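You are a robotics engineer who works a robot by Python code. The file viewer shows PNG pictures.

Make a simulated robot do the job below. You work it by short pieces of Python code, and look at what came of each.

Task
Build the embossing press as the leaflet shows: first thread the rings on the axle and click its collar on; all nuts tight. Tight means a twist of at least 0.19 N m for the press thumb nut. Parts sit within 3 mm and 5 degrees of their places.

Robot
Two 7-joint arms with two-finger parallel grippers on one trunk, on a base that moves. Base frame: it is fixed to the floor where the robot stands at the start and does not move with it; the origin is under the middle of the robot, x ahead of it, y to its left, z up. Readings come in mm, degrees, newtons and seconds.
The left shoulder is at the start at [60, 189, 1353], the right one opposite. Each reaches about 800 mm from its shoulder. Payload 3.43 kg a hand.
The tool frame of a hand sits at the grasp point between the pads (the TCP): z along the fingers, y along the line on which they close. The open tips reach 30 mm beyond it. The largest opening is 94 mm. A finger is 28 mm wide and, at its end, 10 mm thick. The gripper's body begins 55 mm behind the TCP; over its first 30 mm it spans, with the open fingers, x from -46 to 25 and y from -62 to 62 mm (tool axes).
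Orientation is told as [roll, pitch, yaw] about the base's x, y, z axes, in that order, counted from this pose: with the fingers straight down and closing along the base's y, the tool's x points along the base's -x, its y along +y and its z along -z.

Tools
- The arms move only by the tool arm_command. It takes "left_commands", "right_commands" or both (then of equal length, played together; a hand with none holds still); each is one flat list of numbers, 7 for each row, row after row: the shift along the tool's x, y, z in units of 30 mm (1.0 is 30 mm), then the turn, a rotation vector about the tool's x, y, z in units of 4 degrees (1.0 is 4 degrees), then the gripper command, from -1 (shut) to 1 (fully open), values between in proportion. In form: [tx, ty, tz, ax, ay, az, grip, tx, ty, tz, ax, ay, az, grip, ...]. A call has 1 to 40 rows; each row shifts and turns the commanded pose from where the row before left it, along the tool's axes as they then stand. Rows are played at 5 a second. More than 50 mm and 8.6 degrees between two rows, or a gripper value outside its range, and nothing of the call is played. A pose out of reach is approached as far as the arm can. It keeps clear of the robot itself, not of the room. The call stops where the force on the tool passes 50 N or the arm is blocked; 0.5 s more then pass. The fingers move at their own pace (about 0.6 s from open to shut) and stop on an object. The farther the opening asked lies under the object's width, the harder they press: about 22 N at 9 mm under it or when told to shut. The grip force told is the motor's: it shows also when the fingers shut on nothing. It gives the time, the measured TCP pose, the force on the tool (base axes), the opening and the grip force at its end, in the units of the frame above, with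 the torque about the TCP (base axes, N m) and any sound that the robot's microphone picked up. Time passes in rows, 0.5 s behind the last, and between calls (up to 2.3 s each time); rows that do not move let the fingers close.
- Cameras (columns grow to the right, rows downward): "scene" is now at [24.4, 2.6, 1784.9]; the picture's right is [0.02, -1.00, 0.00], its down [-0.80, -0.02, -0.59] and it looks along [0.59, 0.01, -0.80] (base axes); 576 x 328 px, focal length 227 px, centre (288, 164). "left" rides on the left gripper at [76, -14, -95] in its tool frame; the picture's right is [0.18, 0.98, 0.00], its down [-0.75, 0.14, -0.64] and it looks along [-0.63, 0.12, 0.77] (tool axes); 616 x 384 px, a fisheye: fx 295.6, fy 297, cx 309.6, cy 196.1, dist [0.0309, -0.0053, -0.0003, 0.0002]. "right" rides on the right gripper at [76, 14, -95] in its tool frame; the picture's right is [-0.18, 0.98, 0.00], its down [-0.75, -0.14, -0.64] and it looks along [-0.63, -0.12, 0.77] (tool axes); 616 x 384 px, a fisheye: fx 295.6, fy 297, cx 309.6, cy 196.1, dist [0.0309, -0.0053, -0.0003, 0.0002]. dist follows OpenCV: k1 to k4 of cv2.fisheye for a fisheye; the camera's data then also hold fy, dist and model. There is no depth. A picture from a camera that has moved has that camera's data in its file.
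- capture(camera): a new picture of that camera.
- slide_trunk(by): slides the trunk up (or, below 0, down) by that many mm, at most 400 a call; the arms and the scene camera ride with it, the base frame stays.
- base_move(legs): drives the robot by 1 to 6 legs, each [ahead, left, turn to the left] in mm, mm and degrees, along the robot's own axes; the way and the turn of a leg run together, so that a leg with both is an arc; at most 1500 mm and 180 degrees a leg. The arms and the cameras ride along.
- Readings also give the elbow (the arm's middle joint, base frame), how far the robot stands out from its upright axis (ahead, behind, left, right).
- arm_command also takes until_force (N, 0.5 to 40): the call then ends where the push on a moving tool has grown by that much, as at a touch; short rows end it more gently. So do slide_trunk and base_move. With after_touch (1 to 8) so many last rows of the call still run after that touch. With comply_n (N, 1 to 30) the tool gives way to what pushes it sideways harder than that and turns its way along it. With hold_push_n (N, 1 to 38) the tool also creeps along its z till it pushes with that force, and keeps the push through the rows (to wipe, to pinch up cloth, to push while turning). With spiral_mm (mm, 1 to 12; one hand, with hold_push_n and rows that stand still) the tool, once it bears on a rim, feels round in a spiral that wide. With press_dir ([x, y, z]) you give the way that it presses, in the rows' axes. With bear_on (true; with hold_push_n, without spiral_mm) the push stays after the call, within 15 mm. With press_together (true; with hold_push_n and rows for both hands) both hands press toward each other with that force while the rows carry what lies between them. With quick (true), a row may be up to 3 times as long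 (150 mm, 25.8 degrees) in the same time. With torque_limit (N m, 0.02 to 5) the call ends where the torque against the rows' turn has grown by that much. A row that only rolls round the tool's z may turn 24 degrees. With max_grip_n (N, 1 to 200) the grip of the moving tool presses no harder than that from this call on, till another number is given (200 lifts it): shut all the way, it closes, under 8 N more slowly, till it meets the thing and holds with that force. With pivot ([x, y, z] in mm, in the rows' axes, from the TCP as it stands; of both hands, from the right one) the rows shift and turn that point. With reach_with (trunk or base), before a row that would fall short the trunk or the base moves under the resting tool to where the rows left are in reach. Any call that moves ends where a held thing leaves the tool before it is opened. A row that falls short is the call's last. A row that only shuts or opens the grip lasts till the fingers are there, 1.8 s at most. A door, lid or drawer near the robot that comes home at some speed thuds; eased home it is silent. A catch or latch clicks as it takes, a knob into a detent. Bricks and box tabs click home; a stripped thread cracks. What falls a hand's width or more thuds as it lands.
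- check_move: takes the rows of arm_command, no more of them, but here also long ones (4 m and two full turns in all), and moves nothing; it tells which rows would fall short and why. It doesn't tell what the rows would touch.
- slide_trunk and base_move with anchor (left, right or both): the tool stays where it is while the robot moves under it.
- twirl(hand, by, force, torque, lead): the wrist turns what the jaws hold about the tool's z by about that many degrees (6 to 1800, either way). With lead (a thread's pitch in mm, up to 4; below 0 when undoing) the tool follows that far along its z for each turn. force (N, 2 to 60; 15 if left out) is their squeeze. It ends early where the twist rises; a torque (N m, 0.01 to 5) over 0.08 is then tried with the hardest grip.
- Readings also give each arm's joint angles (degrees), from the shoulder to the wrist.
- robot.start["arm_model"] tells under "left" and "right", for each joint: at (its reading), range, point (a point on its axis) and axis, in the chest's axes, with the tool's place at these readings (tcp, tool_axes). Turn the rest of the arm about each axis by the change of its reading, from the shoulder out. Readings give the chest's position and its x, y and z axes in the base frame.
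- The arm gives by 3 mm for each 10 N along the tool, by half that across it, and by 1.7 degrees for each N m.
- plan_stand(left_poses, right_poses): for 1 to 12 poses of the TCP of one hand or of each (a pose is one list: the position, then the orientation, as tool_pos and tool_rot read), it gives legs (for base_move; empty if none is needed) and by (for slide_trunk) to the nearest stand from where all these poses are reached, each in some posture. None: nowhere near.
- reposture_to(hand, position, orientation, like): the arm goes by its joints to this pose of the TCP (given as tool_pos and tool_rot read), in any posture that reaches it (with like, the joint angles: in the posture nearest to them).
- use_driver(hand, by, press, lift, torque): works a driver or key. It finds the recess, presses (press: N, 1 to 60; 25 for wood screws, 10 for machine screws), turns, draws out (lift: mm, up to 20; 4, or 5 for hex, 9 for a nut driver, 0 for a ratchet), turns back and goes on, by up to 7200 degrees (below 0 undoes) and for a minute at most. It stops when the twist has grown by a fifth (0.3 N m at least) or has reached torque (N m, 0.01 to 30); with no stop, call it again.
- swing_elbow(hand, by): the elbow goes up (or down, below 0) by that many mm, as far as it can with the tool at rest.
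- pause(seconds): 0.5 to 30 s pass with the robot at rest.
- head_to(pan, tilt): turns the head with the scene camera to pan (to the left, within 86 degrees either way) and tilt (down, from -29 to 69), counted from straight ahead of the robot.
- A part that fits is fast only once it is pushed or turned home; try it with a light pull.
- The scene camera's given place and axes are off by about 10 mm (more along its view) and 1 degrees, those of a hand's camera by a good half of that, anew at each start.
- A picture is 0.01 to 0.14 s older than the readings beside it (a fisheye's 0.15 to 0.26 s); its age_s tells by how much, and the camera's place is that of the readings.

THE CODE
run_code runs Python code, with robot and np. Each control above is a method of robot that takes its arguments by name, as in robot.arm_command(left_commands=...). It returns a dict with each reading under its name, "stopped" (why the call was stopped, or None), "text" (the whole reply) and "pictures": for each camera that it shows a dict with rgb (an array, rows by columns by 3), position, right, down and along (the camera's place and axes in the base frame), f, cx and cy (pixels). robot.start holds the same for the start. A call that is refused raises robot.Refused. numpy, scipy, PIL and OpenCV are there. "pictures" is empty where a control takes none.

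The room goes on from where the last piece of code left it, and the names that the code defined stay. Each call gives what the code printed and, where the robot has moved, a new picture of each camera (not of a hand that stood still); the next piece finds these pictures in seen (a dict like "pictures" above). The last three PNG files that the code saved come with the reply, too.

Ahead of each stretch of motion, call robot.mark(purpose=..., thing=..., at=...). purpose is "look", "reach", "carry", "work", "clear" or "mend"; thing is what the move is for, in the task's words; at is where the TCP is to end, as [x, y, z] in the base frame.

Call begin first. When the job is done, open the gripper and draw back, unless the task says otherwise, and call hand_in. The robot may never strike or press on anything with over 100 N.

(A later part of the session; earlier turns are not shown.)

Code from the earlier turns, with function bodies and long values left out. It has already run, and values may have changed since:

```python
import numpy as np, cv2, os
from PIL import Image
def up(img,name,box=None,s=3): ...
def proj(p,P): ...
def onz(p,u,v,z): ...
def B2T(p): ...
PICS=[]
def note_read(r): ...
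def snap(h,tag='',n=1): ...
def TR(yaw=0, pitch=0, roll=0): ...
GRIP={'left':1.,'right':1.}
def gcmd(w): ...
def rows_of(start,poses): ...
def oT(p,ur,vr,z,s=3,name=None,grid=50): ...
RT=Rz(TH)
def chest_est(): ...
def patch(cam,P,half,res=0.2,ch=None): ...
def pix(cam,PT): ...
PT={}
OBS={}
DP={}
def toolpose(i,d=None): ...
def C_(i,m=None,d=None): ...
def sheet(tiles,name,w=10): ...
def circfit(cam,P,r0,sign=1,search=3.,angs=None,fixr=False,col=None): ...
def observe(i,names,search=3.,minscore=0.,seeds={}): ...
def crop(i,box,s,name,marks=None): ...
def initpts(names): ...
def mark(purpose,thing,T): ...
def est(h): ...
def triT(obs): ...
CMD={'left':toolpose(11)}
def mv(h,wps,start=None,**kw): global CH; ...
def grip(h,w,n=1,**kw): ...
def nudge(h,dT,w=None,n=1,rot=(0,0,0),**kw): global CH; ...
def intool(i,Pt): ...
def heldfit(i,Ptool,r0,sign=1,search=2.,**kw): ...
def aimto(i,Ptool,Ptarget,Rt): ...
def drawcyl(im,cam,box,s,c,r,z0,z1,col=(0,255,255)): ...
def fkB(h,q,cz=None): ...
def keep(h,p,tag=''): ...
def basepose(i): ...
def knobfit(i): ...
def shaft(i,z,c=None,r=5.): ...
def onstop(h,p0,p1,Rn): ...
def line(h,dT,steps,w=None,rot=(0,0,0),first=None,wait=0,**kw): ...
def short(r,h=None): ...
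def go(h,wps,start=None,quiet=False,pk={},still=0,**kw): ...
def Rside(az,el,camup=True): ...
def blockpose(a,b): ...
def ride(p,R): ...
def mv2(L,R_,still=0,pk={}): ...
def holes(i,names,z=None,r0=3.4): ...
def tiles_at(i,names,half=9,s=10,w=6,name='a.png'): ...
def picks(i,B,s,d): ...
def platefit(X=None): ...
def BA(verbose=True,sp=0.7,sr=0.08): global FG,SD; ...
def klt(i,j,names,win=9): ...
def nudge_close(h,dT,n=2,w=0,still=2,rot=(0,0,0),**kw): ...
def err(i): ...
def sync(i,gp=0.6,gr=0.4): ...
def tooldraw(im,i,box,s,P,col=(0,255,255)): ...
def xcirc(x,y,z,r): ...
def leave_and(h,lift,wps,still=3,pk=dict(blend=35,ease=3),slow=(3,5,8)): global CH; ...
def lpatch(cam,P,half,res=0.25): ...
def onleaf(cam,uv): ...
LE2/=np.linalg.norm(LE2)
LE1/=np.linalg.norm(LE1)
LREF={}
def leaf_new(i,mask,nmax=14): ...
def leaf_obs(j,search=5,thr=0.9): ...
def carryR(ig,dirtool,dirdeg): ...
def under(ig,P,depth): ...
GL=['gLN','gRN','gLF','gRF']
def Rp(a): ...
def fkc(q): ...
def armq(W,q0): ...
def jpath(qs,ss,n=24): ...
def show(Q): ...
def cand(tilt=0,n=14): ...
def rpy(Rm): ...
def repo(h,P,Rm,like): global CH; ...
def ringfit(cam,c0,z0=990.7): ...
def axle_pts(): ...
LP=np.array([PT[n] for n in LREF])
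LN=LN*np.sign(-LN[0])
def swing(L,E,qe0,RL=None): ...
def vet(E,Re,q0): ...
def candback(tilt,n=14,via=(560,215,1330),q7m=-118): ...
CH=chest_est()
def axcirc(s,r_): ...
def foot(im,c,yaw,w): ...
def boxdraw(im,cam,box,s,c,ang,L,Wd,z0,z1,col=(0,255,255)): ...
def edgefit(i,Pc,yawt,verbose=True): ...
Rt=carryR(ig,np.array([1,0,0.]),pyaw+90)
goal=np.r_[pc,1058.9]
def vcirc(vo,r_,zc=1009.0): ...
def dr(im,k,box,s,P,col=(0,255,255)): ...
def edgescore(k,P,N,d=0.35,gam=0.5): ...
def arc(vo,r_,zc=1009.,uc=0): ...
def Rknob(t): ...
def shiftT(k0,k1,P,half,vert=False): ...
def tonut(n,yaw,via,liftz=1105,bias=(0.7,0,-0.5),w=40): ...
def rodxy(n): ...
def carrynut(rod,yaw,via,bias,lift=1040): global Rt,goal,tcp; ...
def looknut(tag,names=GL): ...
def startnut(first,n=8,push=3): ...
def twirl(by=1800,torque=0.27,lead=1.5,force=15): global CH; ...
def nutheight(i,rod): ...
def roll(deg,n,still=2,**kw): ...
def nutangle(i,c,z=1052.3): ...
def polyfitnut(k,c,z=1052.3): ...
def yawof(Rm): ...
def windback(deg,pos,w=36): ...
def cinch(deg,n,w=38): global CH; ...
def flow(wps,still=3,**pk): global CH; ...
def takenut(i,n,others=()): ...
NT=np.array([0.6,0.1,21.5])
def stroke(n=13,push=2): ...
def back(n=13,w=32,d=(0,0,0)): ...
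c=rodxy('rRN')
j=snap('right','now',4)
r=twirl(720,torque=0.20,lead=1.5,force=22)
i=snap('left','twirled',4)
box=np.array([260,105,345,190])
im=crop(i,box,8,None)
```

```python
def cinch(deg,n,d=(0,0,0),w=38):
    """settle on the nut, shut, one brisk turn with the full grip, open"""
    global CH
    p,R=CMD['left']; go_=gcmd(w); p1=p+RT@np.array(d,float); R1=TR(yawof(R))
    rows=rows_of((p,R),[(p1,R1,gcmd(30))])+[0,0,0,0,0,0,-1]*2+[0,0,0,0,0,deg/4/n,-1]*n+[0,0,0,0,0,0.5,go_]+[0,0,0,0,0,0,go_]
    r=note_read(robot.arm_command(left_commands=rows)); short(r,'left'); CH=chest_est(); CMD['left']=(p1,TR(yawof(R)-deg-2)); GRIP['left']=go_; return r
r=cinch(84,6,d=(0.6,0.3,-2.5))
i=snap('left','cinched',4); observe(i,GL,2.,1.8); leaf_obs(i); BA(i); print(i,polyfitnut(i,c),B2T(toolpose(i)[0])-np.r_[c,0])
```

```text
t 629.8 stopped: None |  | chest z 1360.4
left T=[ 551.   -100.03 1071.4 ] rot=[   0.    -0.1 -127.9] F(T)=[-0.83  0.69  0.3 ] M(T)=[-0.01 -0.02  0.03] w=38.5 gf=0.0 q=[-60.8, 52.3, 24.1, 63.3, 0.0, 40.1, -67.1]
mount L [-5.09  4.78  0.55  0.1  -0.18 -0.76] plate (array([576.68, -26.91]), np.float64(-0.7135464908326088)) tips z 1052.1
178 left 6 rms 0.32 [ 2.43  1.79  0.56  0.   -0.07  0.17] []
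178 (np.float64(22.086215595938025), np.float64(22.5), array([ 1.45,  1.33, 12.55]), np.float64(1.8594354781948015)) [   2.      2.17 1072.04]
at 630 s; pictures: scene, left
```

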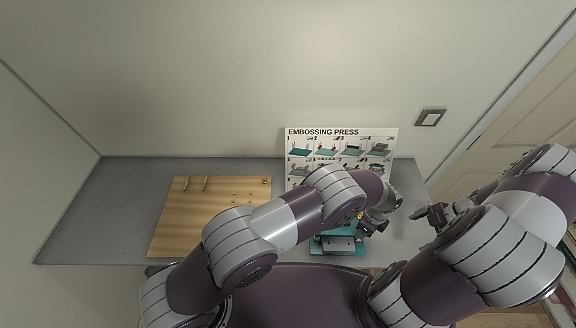

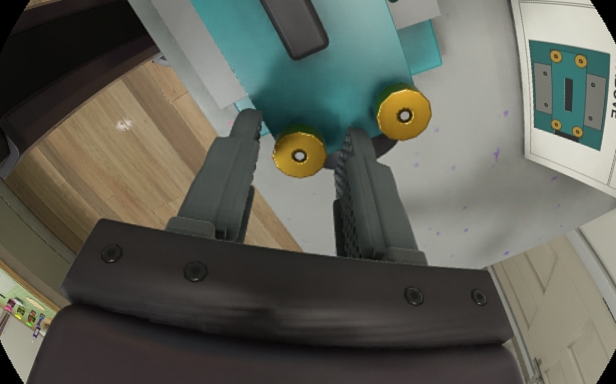

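```python
for k in [k for k in OBS if k[0]==178]: OBS.pop(k)
DP.pop(178,None); BA(False)
for n in ('rRN','rRF'): Q,r_,s=circfit(C_(178),np.r_[rodxy(n),1051.9],1.9,-1,2.5); print(n,Q-np.r_[rodxy(n),1051.9],r_,s)
print(polyfitnut(178,c),polyfitnut(178,rodxy('rRF')))
mark('clear','thumb nut',np.r_[c,1103])
tgt=np.r_[PT['nutD'][:2],985.0]+[1.0,-0.5,0]; y0=yawof(CMD['left'][1]); print(y0); P0=B2T(CMD['left'][0])
mark('reach','thumb nut',tgt)
r=flow([(np.r_[P0[:2],1104],TR(y0+8),40),((625,60,1108),TR(-75)),(tgt+[-25,-12,62],TR(-22)),(tgt+[0,0,28],TR(-15)),(tgt,TR(-15))],ease=4)
i=snap('left','nutD',4); print(i,err(i))
T=observe(i,['nutD'],3.,0.8); sheet(T,'a.png',7); BA(i); print(intool(i,PT['nutD']))
j=snap('right','now',4); up(PICS[j]['rgb'][::-1,::-1].copy(),'c.png',(250,70,380,180),7)
```

```text
rRN [-0.84 -0.25  0.  ] 2.0279828576877423 4.185663884257888
rRF [-0.78 -0.96  0.  ] 1.9747255878064918 4.330706267437307
(np.float64(4.2209470021338635), np.float64(4.5), array([-0.76, -0.18, 12.5 ]), np.float64(0.3837013675931882)) (np.float64(9.211768349538168), np.float64(9.0), array([-0.87, -0.92, 12.39]), np.float64(0.5972195083978384))
-127.73864115563633
rows 22
t 634.4 stopped: None |  | chest z 1354.9
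left T=[811.17 252.59 983.8 ] rot=[ -0.2  -0.1 -15.1] F(T)=[0.53 0.68 0.  ] M(T)=[ 0.07  0.   -0.01] w=39.7 gf=0.0 q=[-8.5, 68.5, 21.3, 51.4, 0.3, 38.5, -6.7]
179 (array([ 2.22, -2.4 , -0.83]), array([-0.2 , -0.13, -0.01]))
mount L [-5.15  4.8   0.65  0.11 -0.19 -0.76] plate (array([576.75, -26.91]), np.float64(-0.7092258067021919)) tips z 1052.0
179 left 1 rms 0.12 [-0.15  0.71 -0.14  0.    0.   -0.  ] []
[ 3.52  1.28 22.09]
at 634 s; pictures: scene, left, a.png, c.png
```

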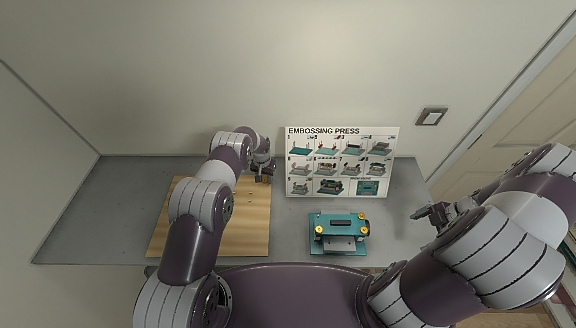

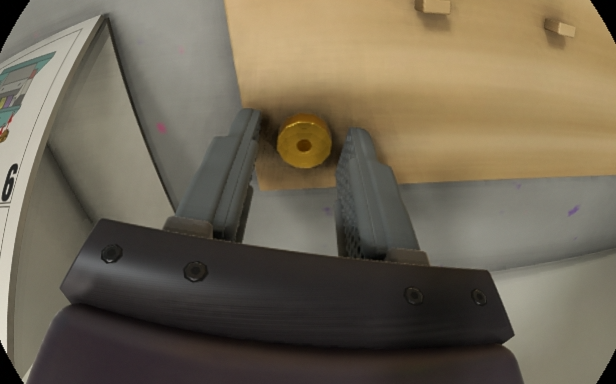

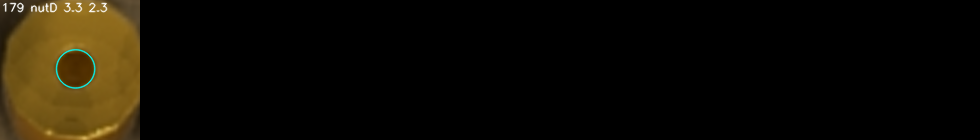

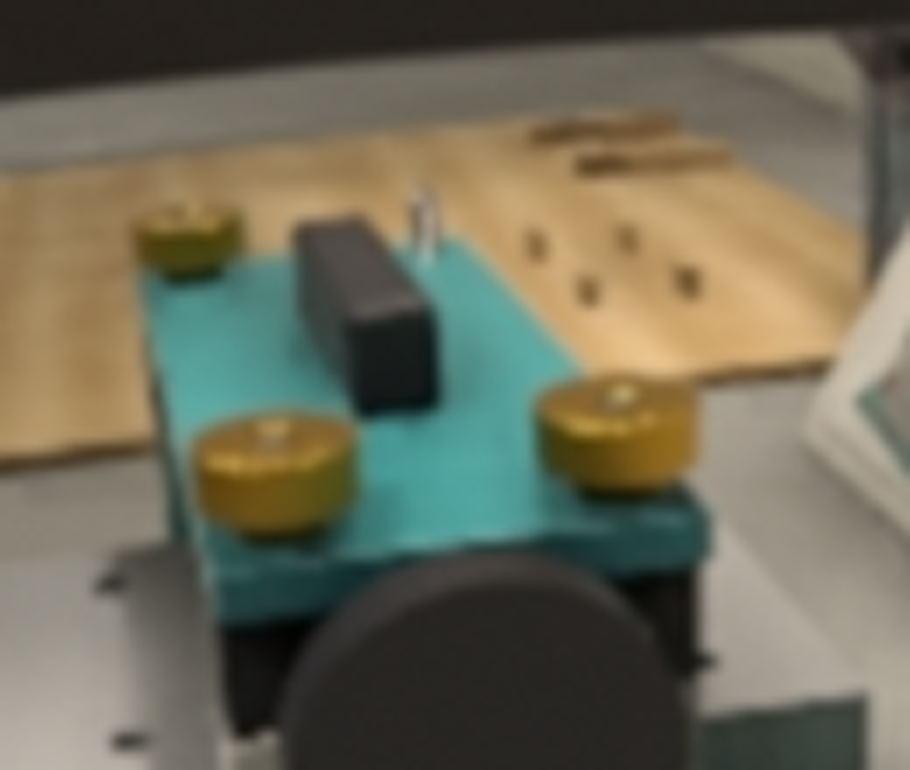

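```python
d=(PT['nutD']-B2T(toolpose(i)[0]))[:2]
r=nudge('left',np.r_[0.6*d,-0.3],w=32,n=2,still=2)
i=snap('left','nutD',4); print(i,err(i)); observe(i,['nutD'],3.,0.8); BA(i); print(intool(i,PT['nutD']))
ig,NT=takenut(i,'nutD'); HC=NT+[0,0,13.8]; print(HC)
```

```text
t 635.3 stopped: None |  | chest z 1354.9
left T=[810.08 255.18 984.3 ] rot=[ -0.2  -0.1 -15.1] F(T)=[-0.23 -0.28 -0.8 ] M(T)=[-0.01  0.03 -0.02] w=31.7 gf=0.1 q=[-8.3, 67.9, 21.8, 52.1, 0.2, 38.0, -6.8]
  aim [805.98 255.51 984.7 ] fk [806.74 254.22 985.2 ] rot err [-0.03 -0.16  0.1 ]
181 (array([ 2.21, -0.94, -0.24]), array([-0.09, -0.13,  0.02]))
mount L [-5.15  4.8   0.66  0.11 -0.19 -0.76] plate (array([576.75, -26.91]), np.float64(-0.7089597218234852)) tips z 1052.0
181 left 1 rms 0.05 [ 0.23 -0.13  0.15 -0.   -0.    0.  ] []
[ 1.67 -0.17 22.67]
[-1.6   0.23 -1.6 ]
t 636.9 stopped: None |  | chest z 1354.9
left T=[806.56 254.77 982.8 ] rot=[ -0.1   0.  -15.1] F(T)=[-0.77 -0.23  0.2 ] M(T)=[0.03 0.01 0.01] w=22.5 gf=21.9 q=[-8.4, 67.8, 22.1, 52.4, 0.1, 37.6, -6.7]
182 (array([ 1.14, -1.74, -0.73]), array([-0.08, -0.11,  0.  ]))
mount L [-5.15  4.8   0.66  0.11 -0.19 -0.76] plate (array([576.75, -26.91]), np.float64(-0.7089592768757946)) tips z 1052.0
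pred [-1.06  0.99 20.45] seen [-0.44  0.01 20.45] 3.254653508774647 1.9016990150598374
[-0.44  0.01 34.25]
at 637 s; pictures: scene, left
```

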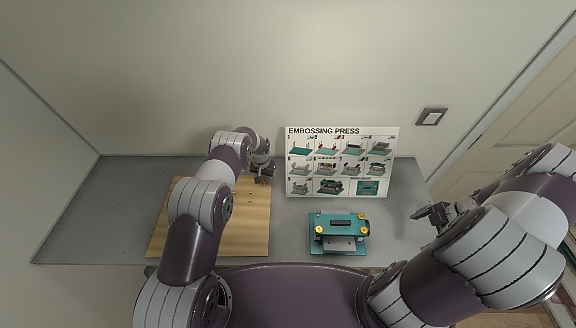

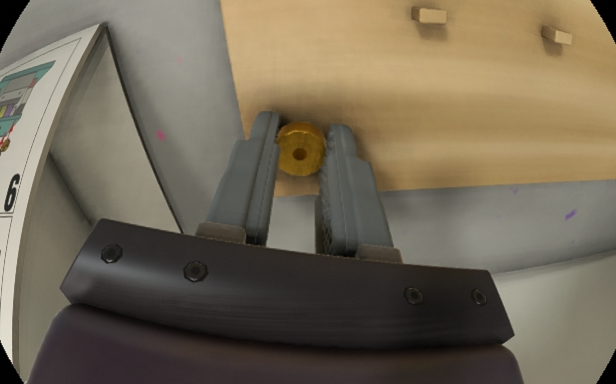

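```python
i=carrynut('rLF',100,[((705,205,1085),TR(35)),((622,100,1106),TR(90))],(0.7,0.5,0.0))
for n in ('rLN',):
    Q,r_,s=circfit(C_(i),np.r_[rodxy(n),1051.9],1.9,-1,1.5); print(n,Q-np.r_[rodxy(n),1051.9],r_,s)
j=snap('right','now',4); up(PICS[j]['rgb'][::-1,::-1].copy(),'c.png',(250,70,380,180),7)
```

```text
rows 26
t 642.2 stopped: None |  | chest z 1355.6
left T=[ 605.69   48.42 1089.  ] rot=[ 0.   0.3 99.7] F(T)=[ 0.26  0.18 -0.3 ] M(T)=[0.02 0.02 0.01] w=22.5 gf=21.9 q=[-43.5, 33.2, 34.5, 84.5, 0.4, 27.4, 142.9]
183 (array([ 1.73, -0.06, -2.69]), array([-0.28, -0.07, -0.22]))
1
mount L [-5.16  4.8   0.66  0.1  -0.19 -0.77] plate (array([576.76, -26.91]), np.float64(-0.7084260175370246)) tips z 1052.0
183 left 2 rms 0.25 [-0.07  0.03 -0.57 -0.01  0.03 -0.03] []
bore (array([-0.35,  0.16, 20.45]), np.float64(3.1892422253175674), np.float64(2.017736337969833))
to go (array([-2.36, -0.48, -1.74]), array([0.29, 0.04, 0.25]))
rLN [-0.06  0.68  0.  ] 1.8925356826056816 2.0903238379930262
at 642 s; pictures: scene, left, a.png, c.png
```

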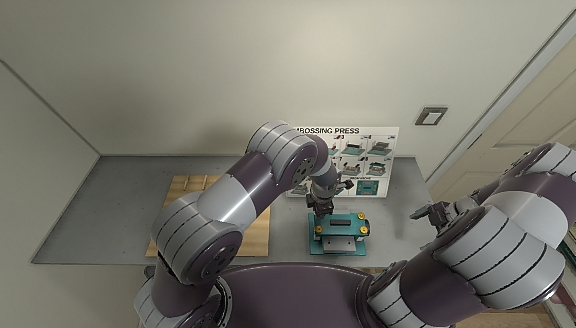

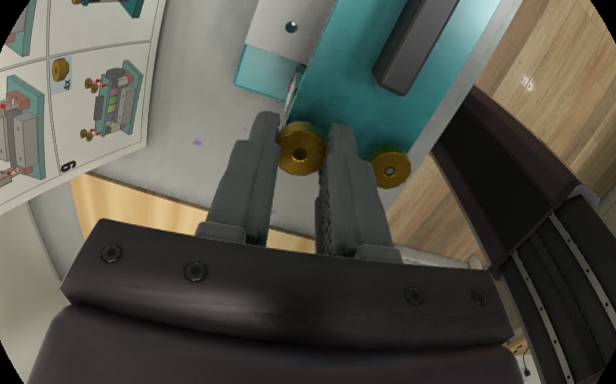

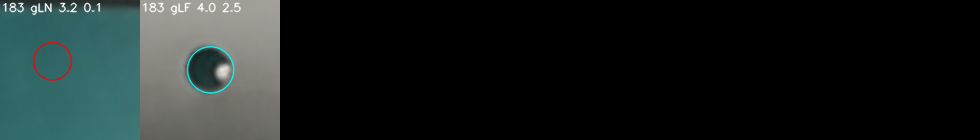

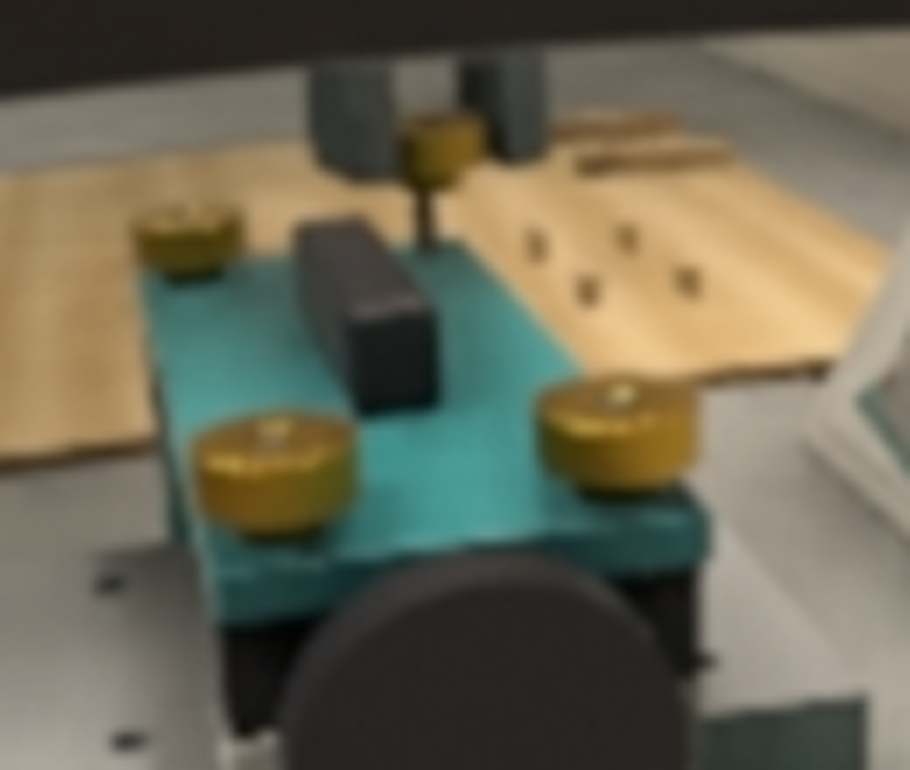

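```python
r=nudge('left',(-1.6,-0.1,0.2),n=2,rot=(0.15,0,0),still=2)
def looknut2(tag):
    i=snap('left',tag,4); observe(i,['gLF'],2.,1.5); leaf_obs(i)
    Q,r_,s=circfit(C_(i),np.r_[rodxy('rLN'),1051.9],1.9,-1,2.0); print('LN tip',Q-np.r_[rodxy('rLN'),1051.9],r_,s)
    if s>1.5 and abs(r_-1.9)<.4: OBS[(i,'rLN')]=pix(C_(i),Q)
    BA(i); print(i,err(i),'to go',aimto(i,HC,goal,Rt)); return i
i=looknut2('at tip')
```

```text
t 643.1 stopped: None |  | chest z 1355.6
left T=[ 604.23   47.36 1089.2 ] rot=[ 0.   0.3 99.7] F(T)=[-0.49  0.59  0.1 ] M(T)=[0.02 0.02 0.01] w=22.5 gf=21.6 q=[-43.7, 32.9, 34.5, 84.8, 0.4, 27.5, 143.1]
  aim [ 601.87   47.74 1091.35] fk [ 602.72   47.08 1089.92] rot err [-0.37 -0.07 -0.2 ]
LN tip [-0.81  0.49  0.  ] 1.946849947422538 1.8239722603188087
mount L [-5.15  4.79  0.66  0.11 -0.19 -0.77] plate (array([576.75, -26.89]), np.float64(-0.7097626654647533)) tips z 1052.0
185 left 3 rms 0.15 [ 0.36 -0.04 -0.6   0.01 -0.    0.  ] []
185 (array([ 1.89, -0.56, -2.42]), array([-0.38, -0.03, -0.22])) to go (array([-0.99,  0.16, -2.78]), array([0.23, 0.03, 0.22]))
at 643 s; pictures: scene
```

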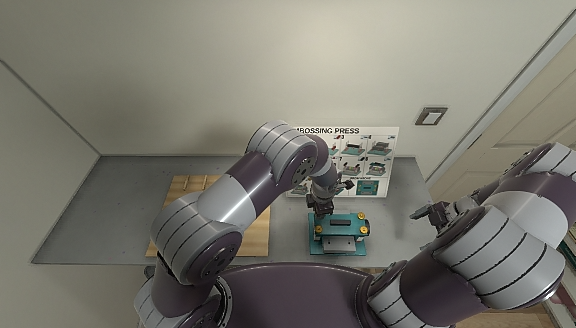

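```python
r=line('left',(0,0,-13.5),[1,1,1,1,1,1,1.5,1.5,1.5,1.5,1.5],first=(-0.1,0,0),until_force=3)
i=looknut2('on tip')
```

```text
t 644.7 stopped: stopped in row 5 (left hand): the force on the tool changed by as much as was asked; the commanded pose now lies on the row's line, as far along as the tool got |  | chest z 1355.6
left T=[ 604.39   49.29 1087.5 ] rot=[ 0.   0.3 99.7] F(T)=[-0.61 -1.12 -0.7 ] M(T)=[-0.01  0.01 -0.01] w=22.5 gf=21.8 q=[-43.5, 33.1, 34.6, 84.7, 0.5, 27.2, 142.9]
  aim [ 601.77   47.74 1077.85] cmd [ 601.77   47.74 1086.52] fk [ 603.72   47.85 1088.24] rot err [-0.47 -0.12 -0.11]
LN tip [0.3  0.24 0.  ] 1.9098882993314172 2.0229638222406967
mount L [-5.16  4.8   0.67  0.1  -0.19 -0.77] plate (array([576.76, -26.89]), np.float64(-0.7099762770775208)) tips z 1052.0
186 left 3 rms 0.10 [-0.57  0.03 -0.39  0.    0.03 -0.01] []
186 (array([1.99, 0.49, 0.57]), array([-0.45, -0.06, -0.2 ])) to go (array([-0.99, -0.89, -0.94]), array([0.3 , 0.06, 0.2 ]))
at 645 s; pictures: scene
```

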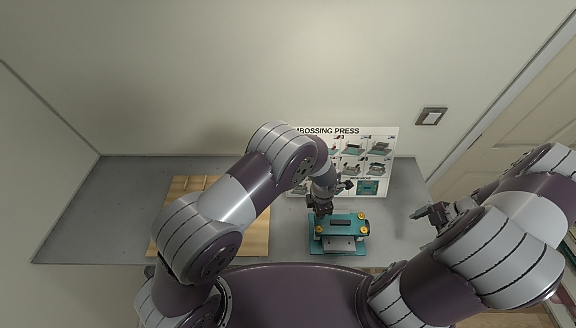

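```python
r=line('left',(0,0,-10),[0.8,1,1,1.2,1.5,1.5,1.5,1.5],first=(-1.0,-1.05,0.3),wait=2,until_force=3)
i=looknut2('on tip')
print('hand axis off rod',B2T(toolpose(i)[0]+toolpose(i)[1]@[0,0,26])[:2]-goal[:2])
```

```text
t 647.5 stopped: stopped in row 10 (left hand): the force on the tool changed by as much as was asked; the commanded pose now lies on the row's line, as far along as the tool got |  | chest z 1355.6
left T=[ 603.41   45.55 1077.5 ] rot=[ 0.   0.2 99.7] F(T)=[0.42 0.33 0.1 ] M(T)=[ 0.    0.03 -0.02] w=22.5 gf=22.0 q=[-43.8, 34.5, 34.9, 84.0, 0.3, 26.4, 143.2]
  aim [ 600.77   46.69 1076.82] cmd [ 600.77   46.69 1076.79] fk [ 602.02   47.04 1078.62] rot err [-0.26 -0.04 -0.29]
LN tip [-0.5  -0.26  0.  ] 1.948844976551538 2.080162598301775
mount L [-5.17  4.79  0.68  0.1  -0.19 -0.77] plate (array([576.76, -26.9 ]), np.float64(-0.7105180176660115)) tips z 1052.0
187 left 3 rms 0.09 [ 0.27  0.49 -0.22  0.02  0.    0.02] []
187 (array([2.32, 0.35, 0.9 ]), array([-0.27, -0.03, -0.25])) to go (array([-0.32,  0.3 ,  8.47]), array([0.12, 0.03, 0.25]))
hand axis off rod [ 0.42 -0.79]
at 647 s; pictures: scene, left
```

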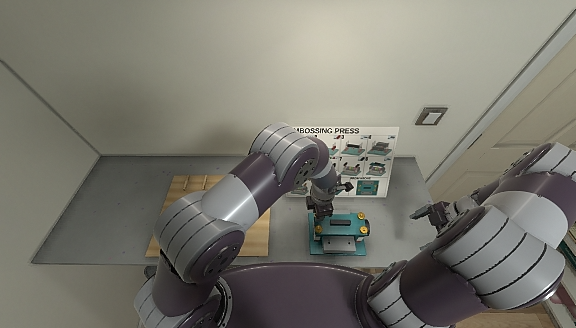

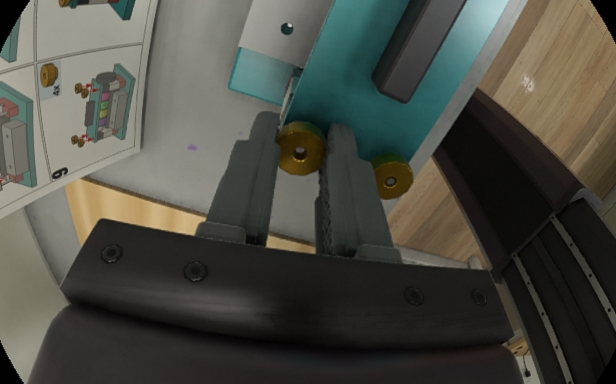

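```python
c=rodxy('rLF'); mark('work','thumb nut',np.r_[c,1073.0])
r=startnut((-0.3,0.5,0),n=13)
for k in range(3):
    if r['stopped'] is not None: break
    r=back(); assert r['stopped'] is None
    r=stroke()
r=twirl(720,torque=0.20,lead=1.5,force=22); print(r['text'].split('\n')[-3:])
i=snap('left','twirled',4); print(B2T(toolpose(i)[0])-np.r_[c,0],polyfitnut(i,c))
box=np.array([260,105,345,190]); im=crop(i,box,8,None); drawcyl(im,C_(i),box[:2],8,c,12.4,1052.3,1052.3); Image.fromarray(im).save('a.png')
```

```text
t 650.7 stopped: None |  | chest z 1355.7
left T=[ 603.79   47.44 1075.8 ] rot=[  0.    0.  172.2] F(T)=[-0.02  0.41  2.4 ] M(T)=[-0.02  0.03  0.01] w=22.5 gf=22.2 q=[-43.8, 34.8, 34.9, 83.7, 0.0, 26.5, -144.0]
[ 602.99   47.24 1076.93]
t 655.1 stopped: None |  | chest z 1356.7
left T=[ 603.54   47.57 1075.6 ] rot=[-0.1  0.  99.9] F(T)=[-3.89 -1.67 -0.6 ] M(T)=[-0.09 -0.04 -0.04] w=23.9 gf=22.2 q=[-43.6, 34.5, 35.3, 83.7, 0.2, 26.3, 143.3]
[ 603.11   48.11 1077.52]
t 658.2 stopped: None |  | chest z 1356.8
left T=[ 603.37   48.15 1074.  ] rot=[  0.1   0.1 172.3] F(T)=[-2.82 -3.86  1.6 ] M(T)=[-0.08  0.03  0.04] w=24.1 gf=22.0 q=[-43.7, 34.8, 35.0, 83.9, 0.0, 26.0, -144.0]
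[ 602.99   48.02 1076.41]
t 662.8 stopped: None |  | chest z 1353.8
left T=[ 603.39   48.78 1073.8 ] rot=[-0.3 -0.1 99.9] F(T)=[-1.86  0.28 -0.7 ] M(T)=[0.03 0.05 0.02] w=23.3 gf=22.0 q=[-43.8, 34.9, 35.0, 83.8, -0.6, 26.1, 144.3]
[ 603.08   48.32 1073.94]
t 665.9 stopped: None |  | chest z 1354.1
left T=[ 602.03   47.75 1072.9 ] rot=[  0.1   0.  172. ] F(T)=[-2.29 -2.14  2.5 ] M(T)=[-0.03  0.    0.06] w=22.4 gf=22.2 q=[-43.7, 35.2, 34.8, 83.9, 0.3, 26.0, -144.6]
[ 602.1    47.92 1072.98]
t 670.2 stopped: None |  | chest z 1354.0
left T=[ 603.17   47.78 1073.3 ] rot=[  0.   0. 100.] F(T)=[0.09 0.76 1.8 ] M(T)=[ 0.05 -0.04 -0.01] w=24.0 gf=22.1 q=[-43.8, 34.9, 35.3, 83.6, -0.2, 26.0, 143.9]
[ 602.56   47.85 1073.15]
t 673.3 stopped: None |  | chest z 1355.4
left T=[ 604.02   47.72 1073.2 ] rot=[  0.1   0.1 171.9] F(T)=[-0.6  -2.89  0.8 ] M(T)=[-0.07 -0.02  0.02] w=23.9 gf=22.1 q=[-43.7, 35.0, 35.2, 83.8, 0.1, 25.7, -144.5]
[ 602.81   48.1  1073.63]
t: 703.0
t 703.0 stopped: the twist at the wrist rose to the torque asked for | fingers rolled: 324.0 / strokes: 4 / stopped: the twist at the wrist rose to the torque asked for | chest z 1355.6
left T=[ 603.99   46.77 1072.4 ] rot=[  -0.3   -0.3 -107.8] F(T)=[ 0.11  0.34 -0.4 ] M(T)=[-0.01  0.02  0.02] w=37.4 gf=0.0 q=[-43.6, 35.5, 34.9, 83.3, 0.8, 26.2, -64.9]
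[ 603.41   46.78 1073.13]
['fingers rolled: 324.0', 'strokes: 4', 'stopped: the twist at the wrist rose to the torque asked for']
[   1.02   -0.88 1072.27] (np.float64(8.411346540510388), np.float64(7.5), array([ 0.36, -1.04, 11.95]), np.float64(0.24268318076016193))
at 703 s; pictures: scene, left, a.png
```

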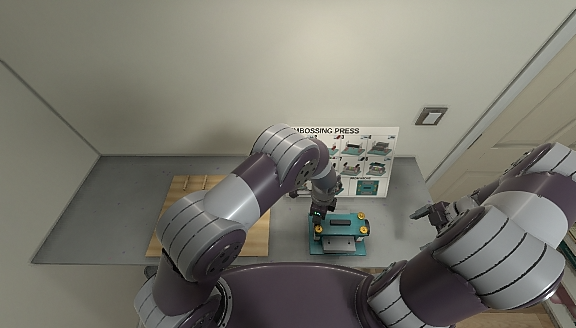

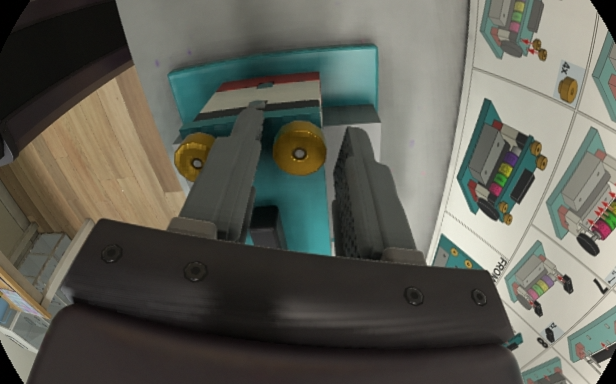

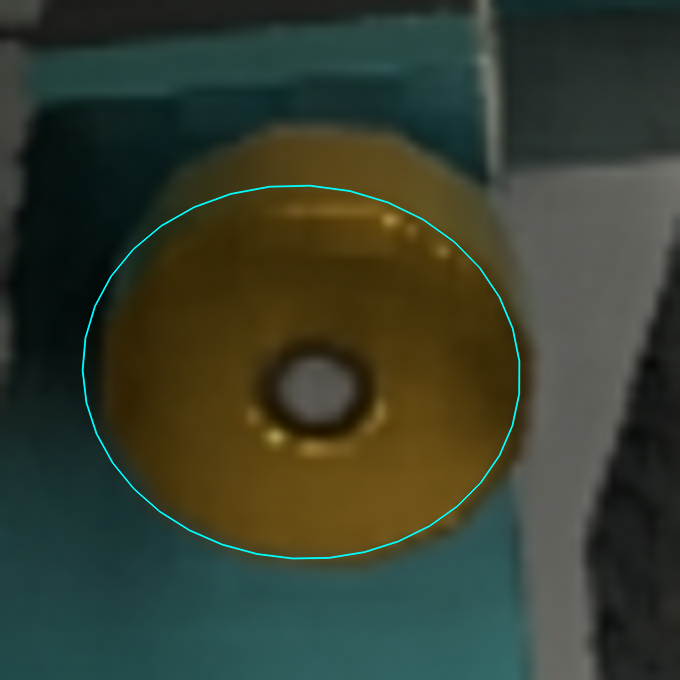

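```python
print(leaf_obs(i)); BA(i); print(polyfitnut(i,c),B2T(toolpose(i)[0])-np.r_[c,0]); i0=i
mark('work','thumb nut',np.r_[c,1072.0])
r=cinch(84,6,d=(-0.3,0.1,0))
i=snap('left','cinched',4); print(i,polyfitnut(i,c),B2T(toolpose(i)[0])-np.r_[c,0])
T=[]
for k in (i0,i):
    im=np.ascontiguousarray(patch(C_(k),np.r_[c,1052.3],16,.08)[:400,:400]); im=np.clip(255*(im/255.)**0.6,0,255).astype(np.uint8); T.append(im)
Image.fromarray(np.hstack(T)).save('a.png')
```

```text
18
mount L [-5.17  4.79  0.68  0.11 -0.19 -0.77] plate (array([576.76, -26.9 ]), np.float64(-0.710162139609953)) tips z 1052.0
188 left 18 rms 0.05 [-0.23  0.27 -0.39  0.02  0.02 -0.01] []
(np.float64(6.266239413626674), np.float64(7.5), array([ 0.2 , -0.54, 11.9 ]), np.float64(0.2067748438386019)) [   0.8    -0.61 1071.88]
t 705.7 stopped: None |  | chest z 1355.6
left T=[ 604.02   46.67 1072.8 ] rot=[  0.1  -0.2 166.1] F(T)=[-0.27  0.55  0.2 ] M(T)=[-0.01 -0.01  0.  ] w=38.6 gf=0.0 q=[-43.7, 35.5, 34.9, 83.2, 0.5, 26.4, -150.8]
189 (np.float64(1.0542907189764519), np.float64(0.0), array([ 0.74, -0.71, 12.57]), np.float64(0.20000379028341797)) [   0.95   -1.58 1072.49]
at 706 s; pictures: scene, left, a.png
```

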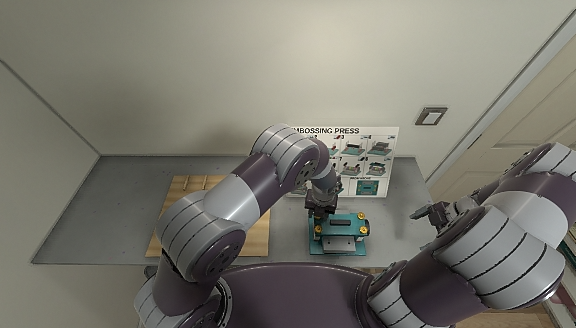

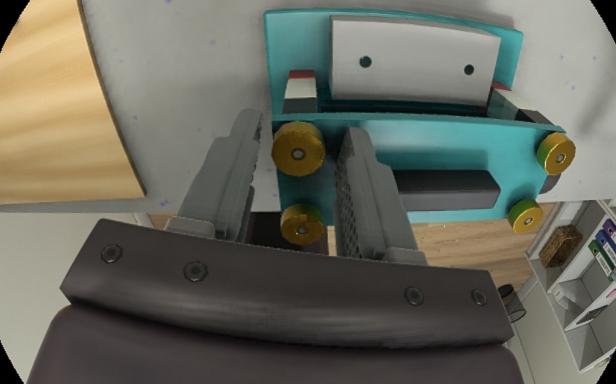

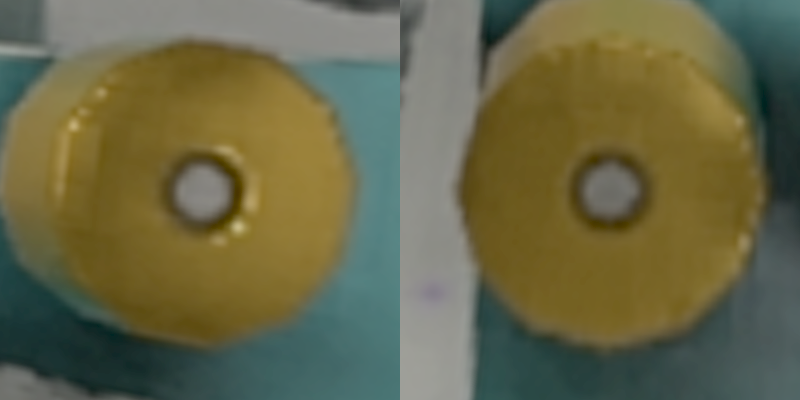

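```python
y0=yawof(CMD['left'][1]); P0=B2T(CMD['left'][0]); END=np.array([540.,200,1215])
mark('clear','thumb nut',END)
r=flow([(np.r_[P0[:2],1108],TR(y0+4),40),(np.r_[P0[:2]+[-10,25],1150],TR(y0+18),80),(END,TR(y0+50),94)],still=2)
k=snap('scene','final',8); up(PICS[k]['rgb'],'s.png',(130,110,430,275),4)
j=snap('right','final',6); up(PICS[j]['rgb'][::-1,::-1].copy(),'c.png',(230,70,400,225),6)
i=snap('left','final',6); up(PICS[i]['rgb'],'a.png',(0,0,616,384),2)
```

```text
rows 12
t 708.1 stopped: None |  | chest z 1355.1
left T=[ 541.35  197.69 1212.1 ] rot=[   0.4    0.  -143.7] F(T)=[-0.21  0.36 -0.1 ] M(T)=[ 0.02 -0.    0.  ] w=93.0 gf=0.0 q=[-29.1, -5.5, 35.6, 119.4, 0.5, 30.2, -115.2]
at 708 s; pictures: scene, left, s.png, c.png, a.png
```

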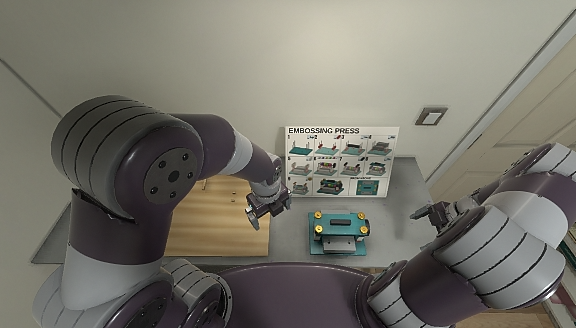

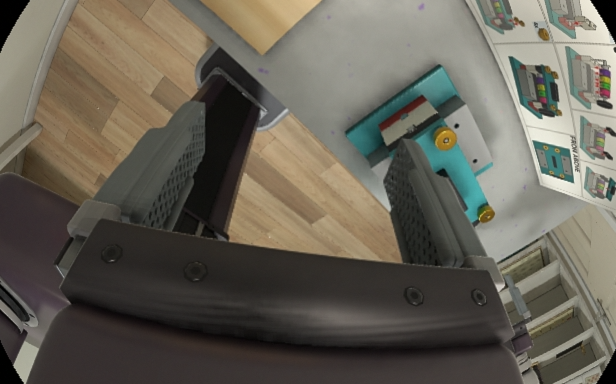

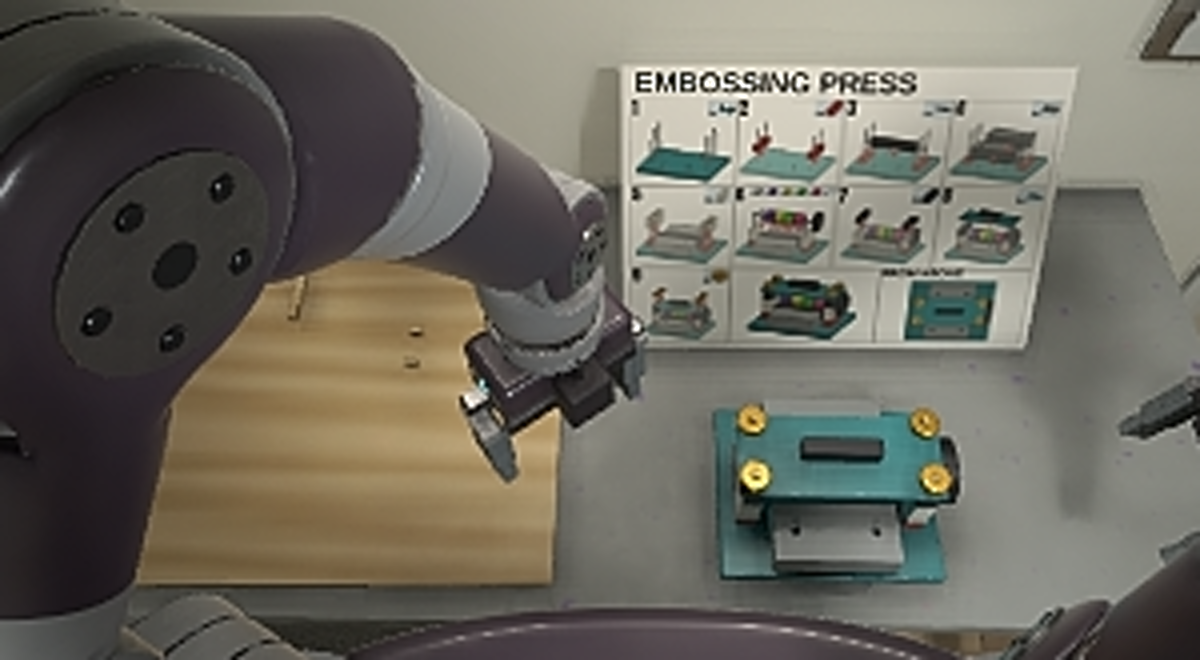

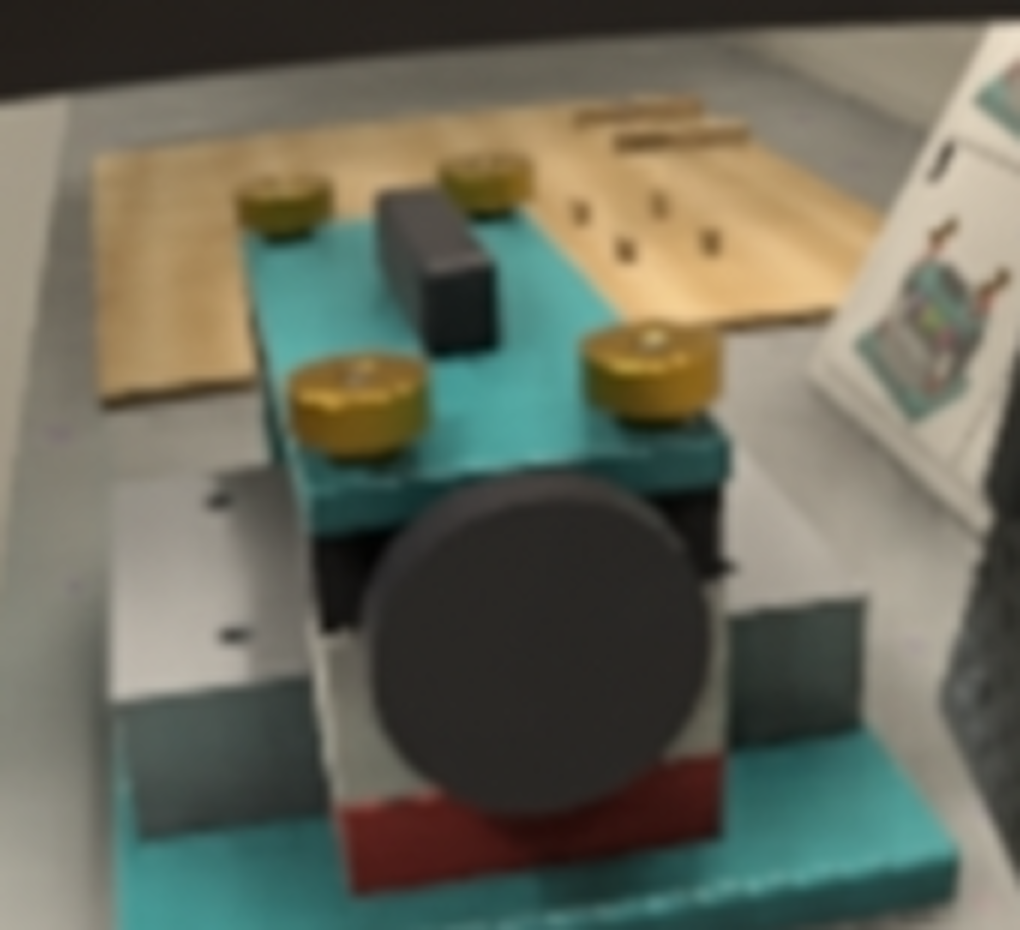

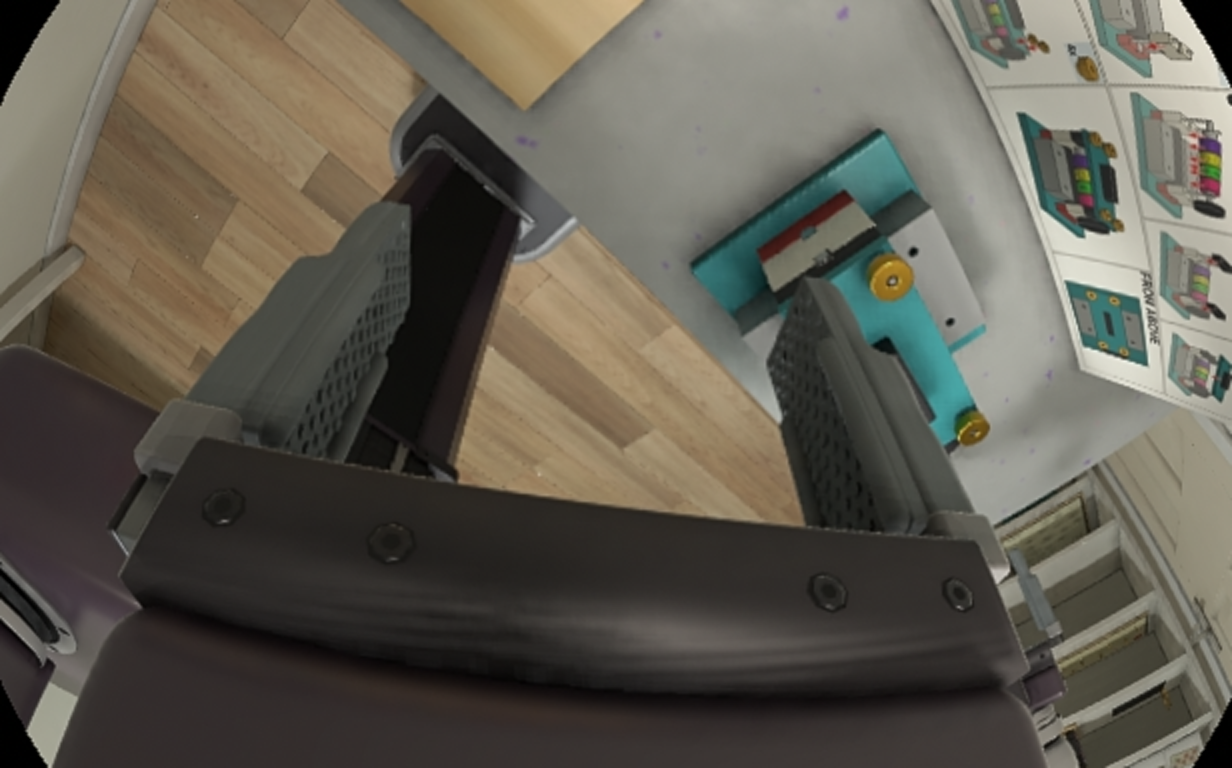

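```python
cam=C_(139); o=B2T(cam['position'])
LPg=np.array([PT[n] for n in LREF if abs((PT[n]-np.median(LP,0))@LN)<15]); P0=LPg.mean(0)
# the panel's middle: ray through its handle in picture 139
A=B2T(onz(cam,108,117,950.)); v=A-o; Pm=o+v*((P0-o)@LN)/(v@LN); print(Pm)
ims=[]
for k in (137,139,140,142):
    s=np.arange(-42,42,.14); X,Y=np.meshgrid(s,s); W=Pm-Y[...,None]*LE1-X[...,None]*LE2
    uv=proj(C_(k),W@RT.T).astype(np.float32); im=cv2.remap(PICS[k]['rgb'],uv[...,0],uv[...,1],cv2.INTER_CUBIC); ims.append(np.clip(255*(im/255.)**0.6,0,255).astype(np.uint8))
Image.fromarray(np.vstack([np.hstack(ims[:2]),np.hstack(ims[2:])])).save('a.png')
k=175; im=oT(C_(k),(535,620),(-150,-85),1037.,9,grid=10); Image.fromarray(np.clip(255*(im/255.)**0.6,0,255).astype(np.uint8)).save('b.png')
```

```text
[ 751.96 -170.43  985.02]
at 708 s; pictures: a.png, b.png
```

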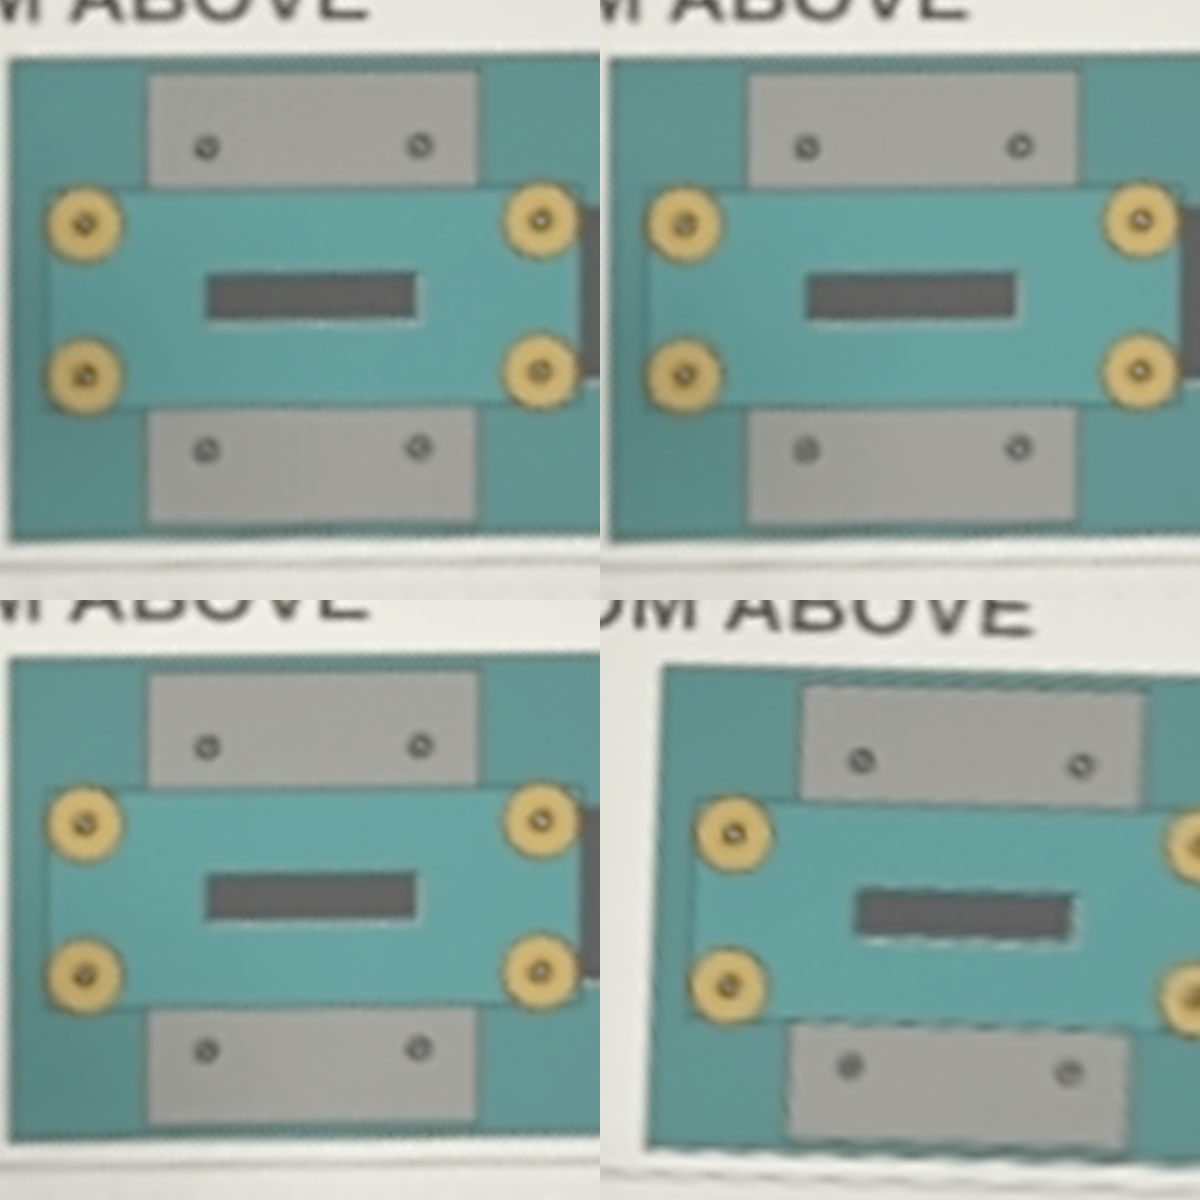

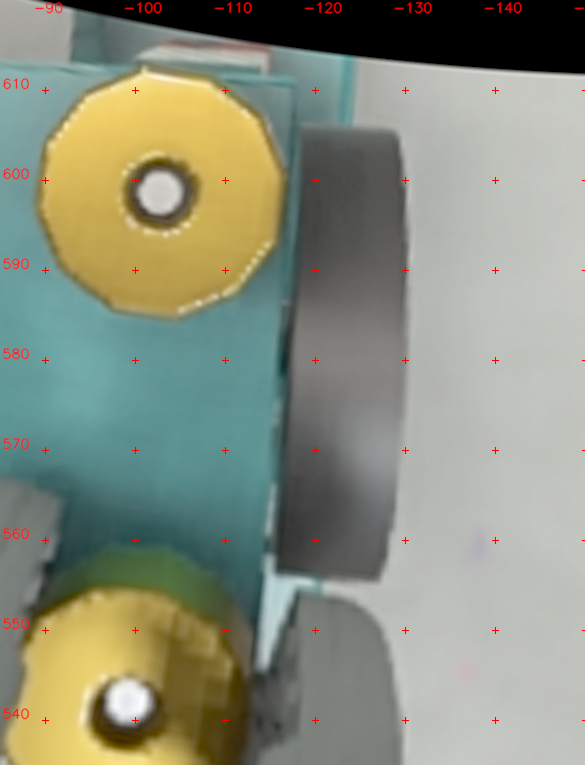

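Request:
hand_in()

```text
Handed in.
```

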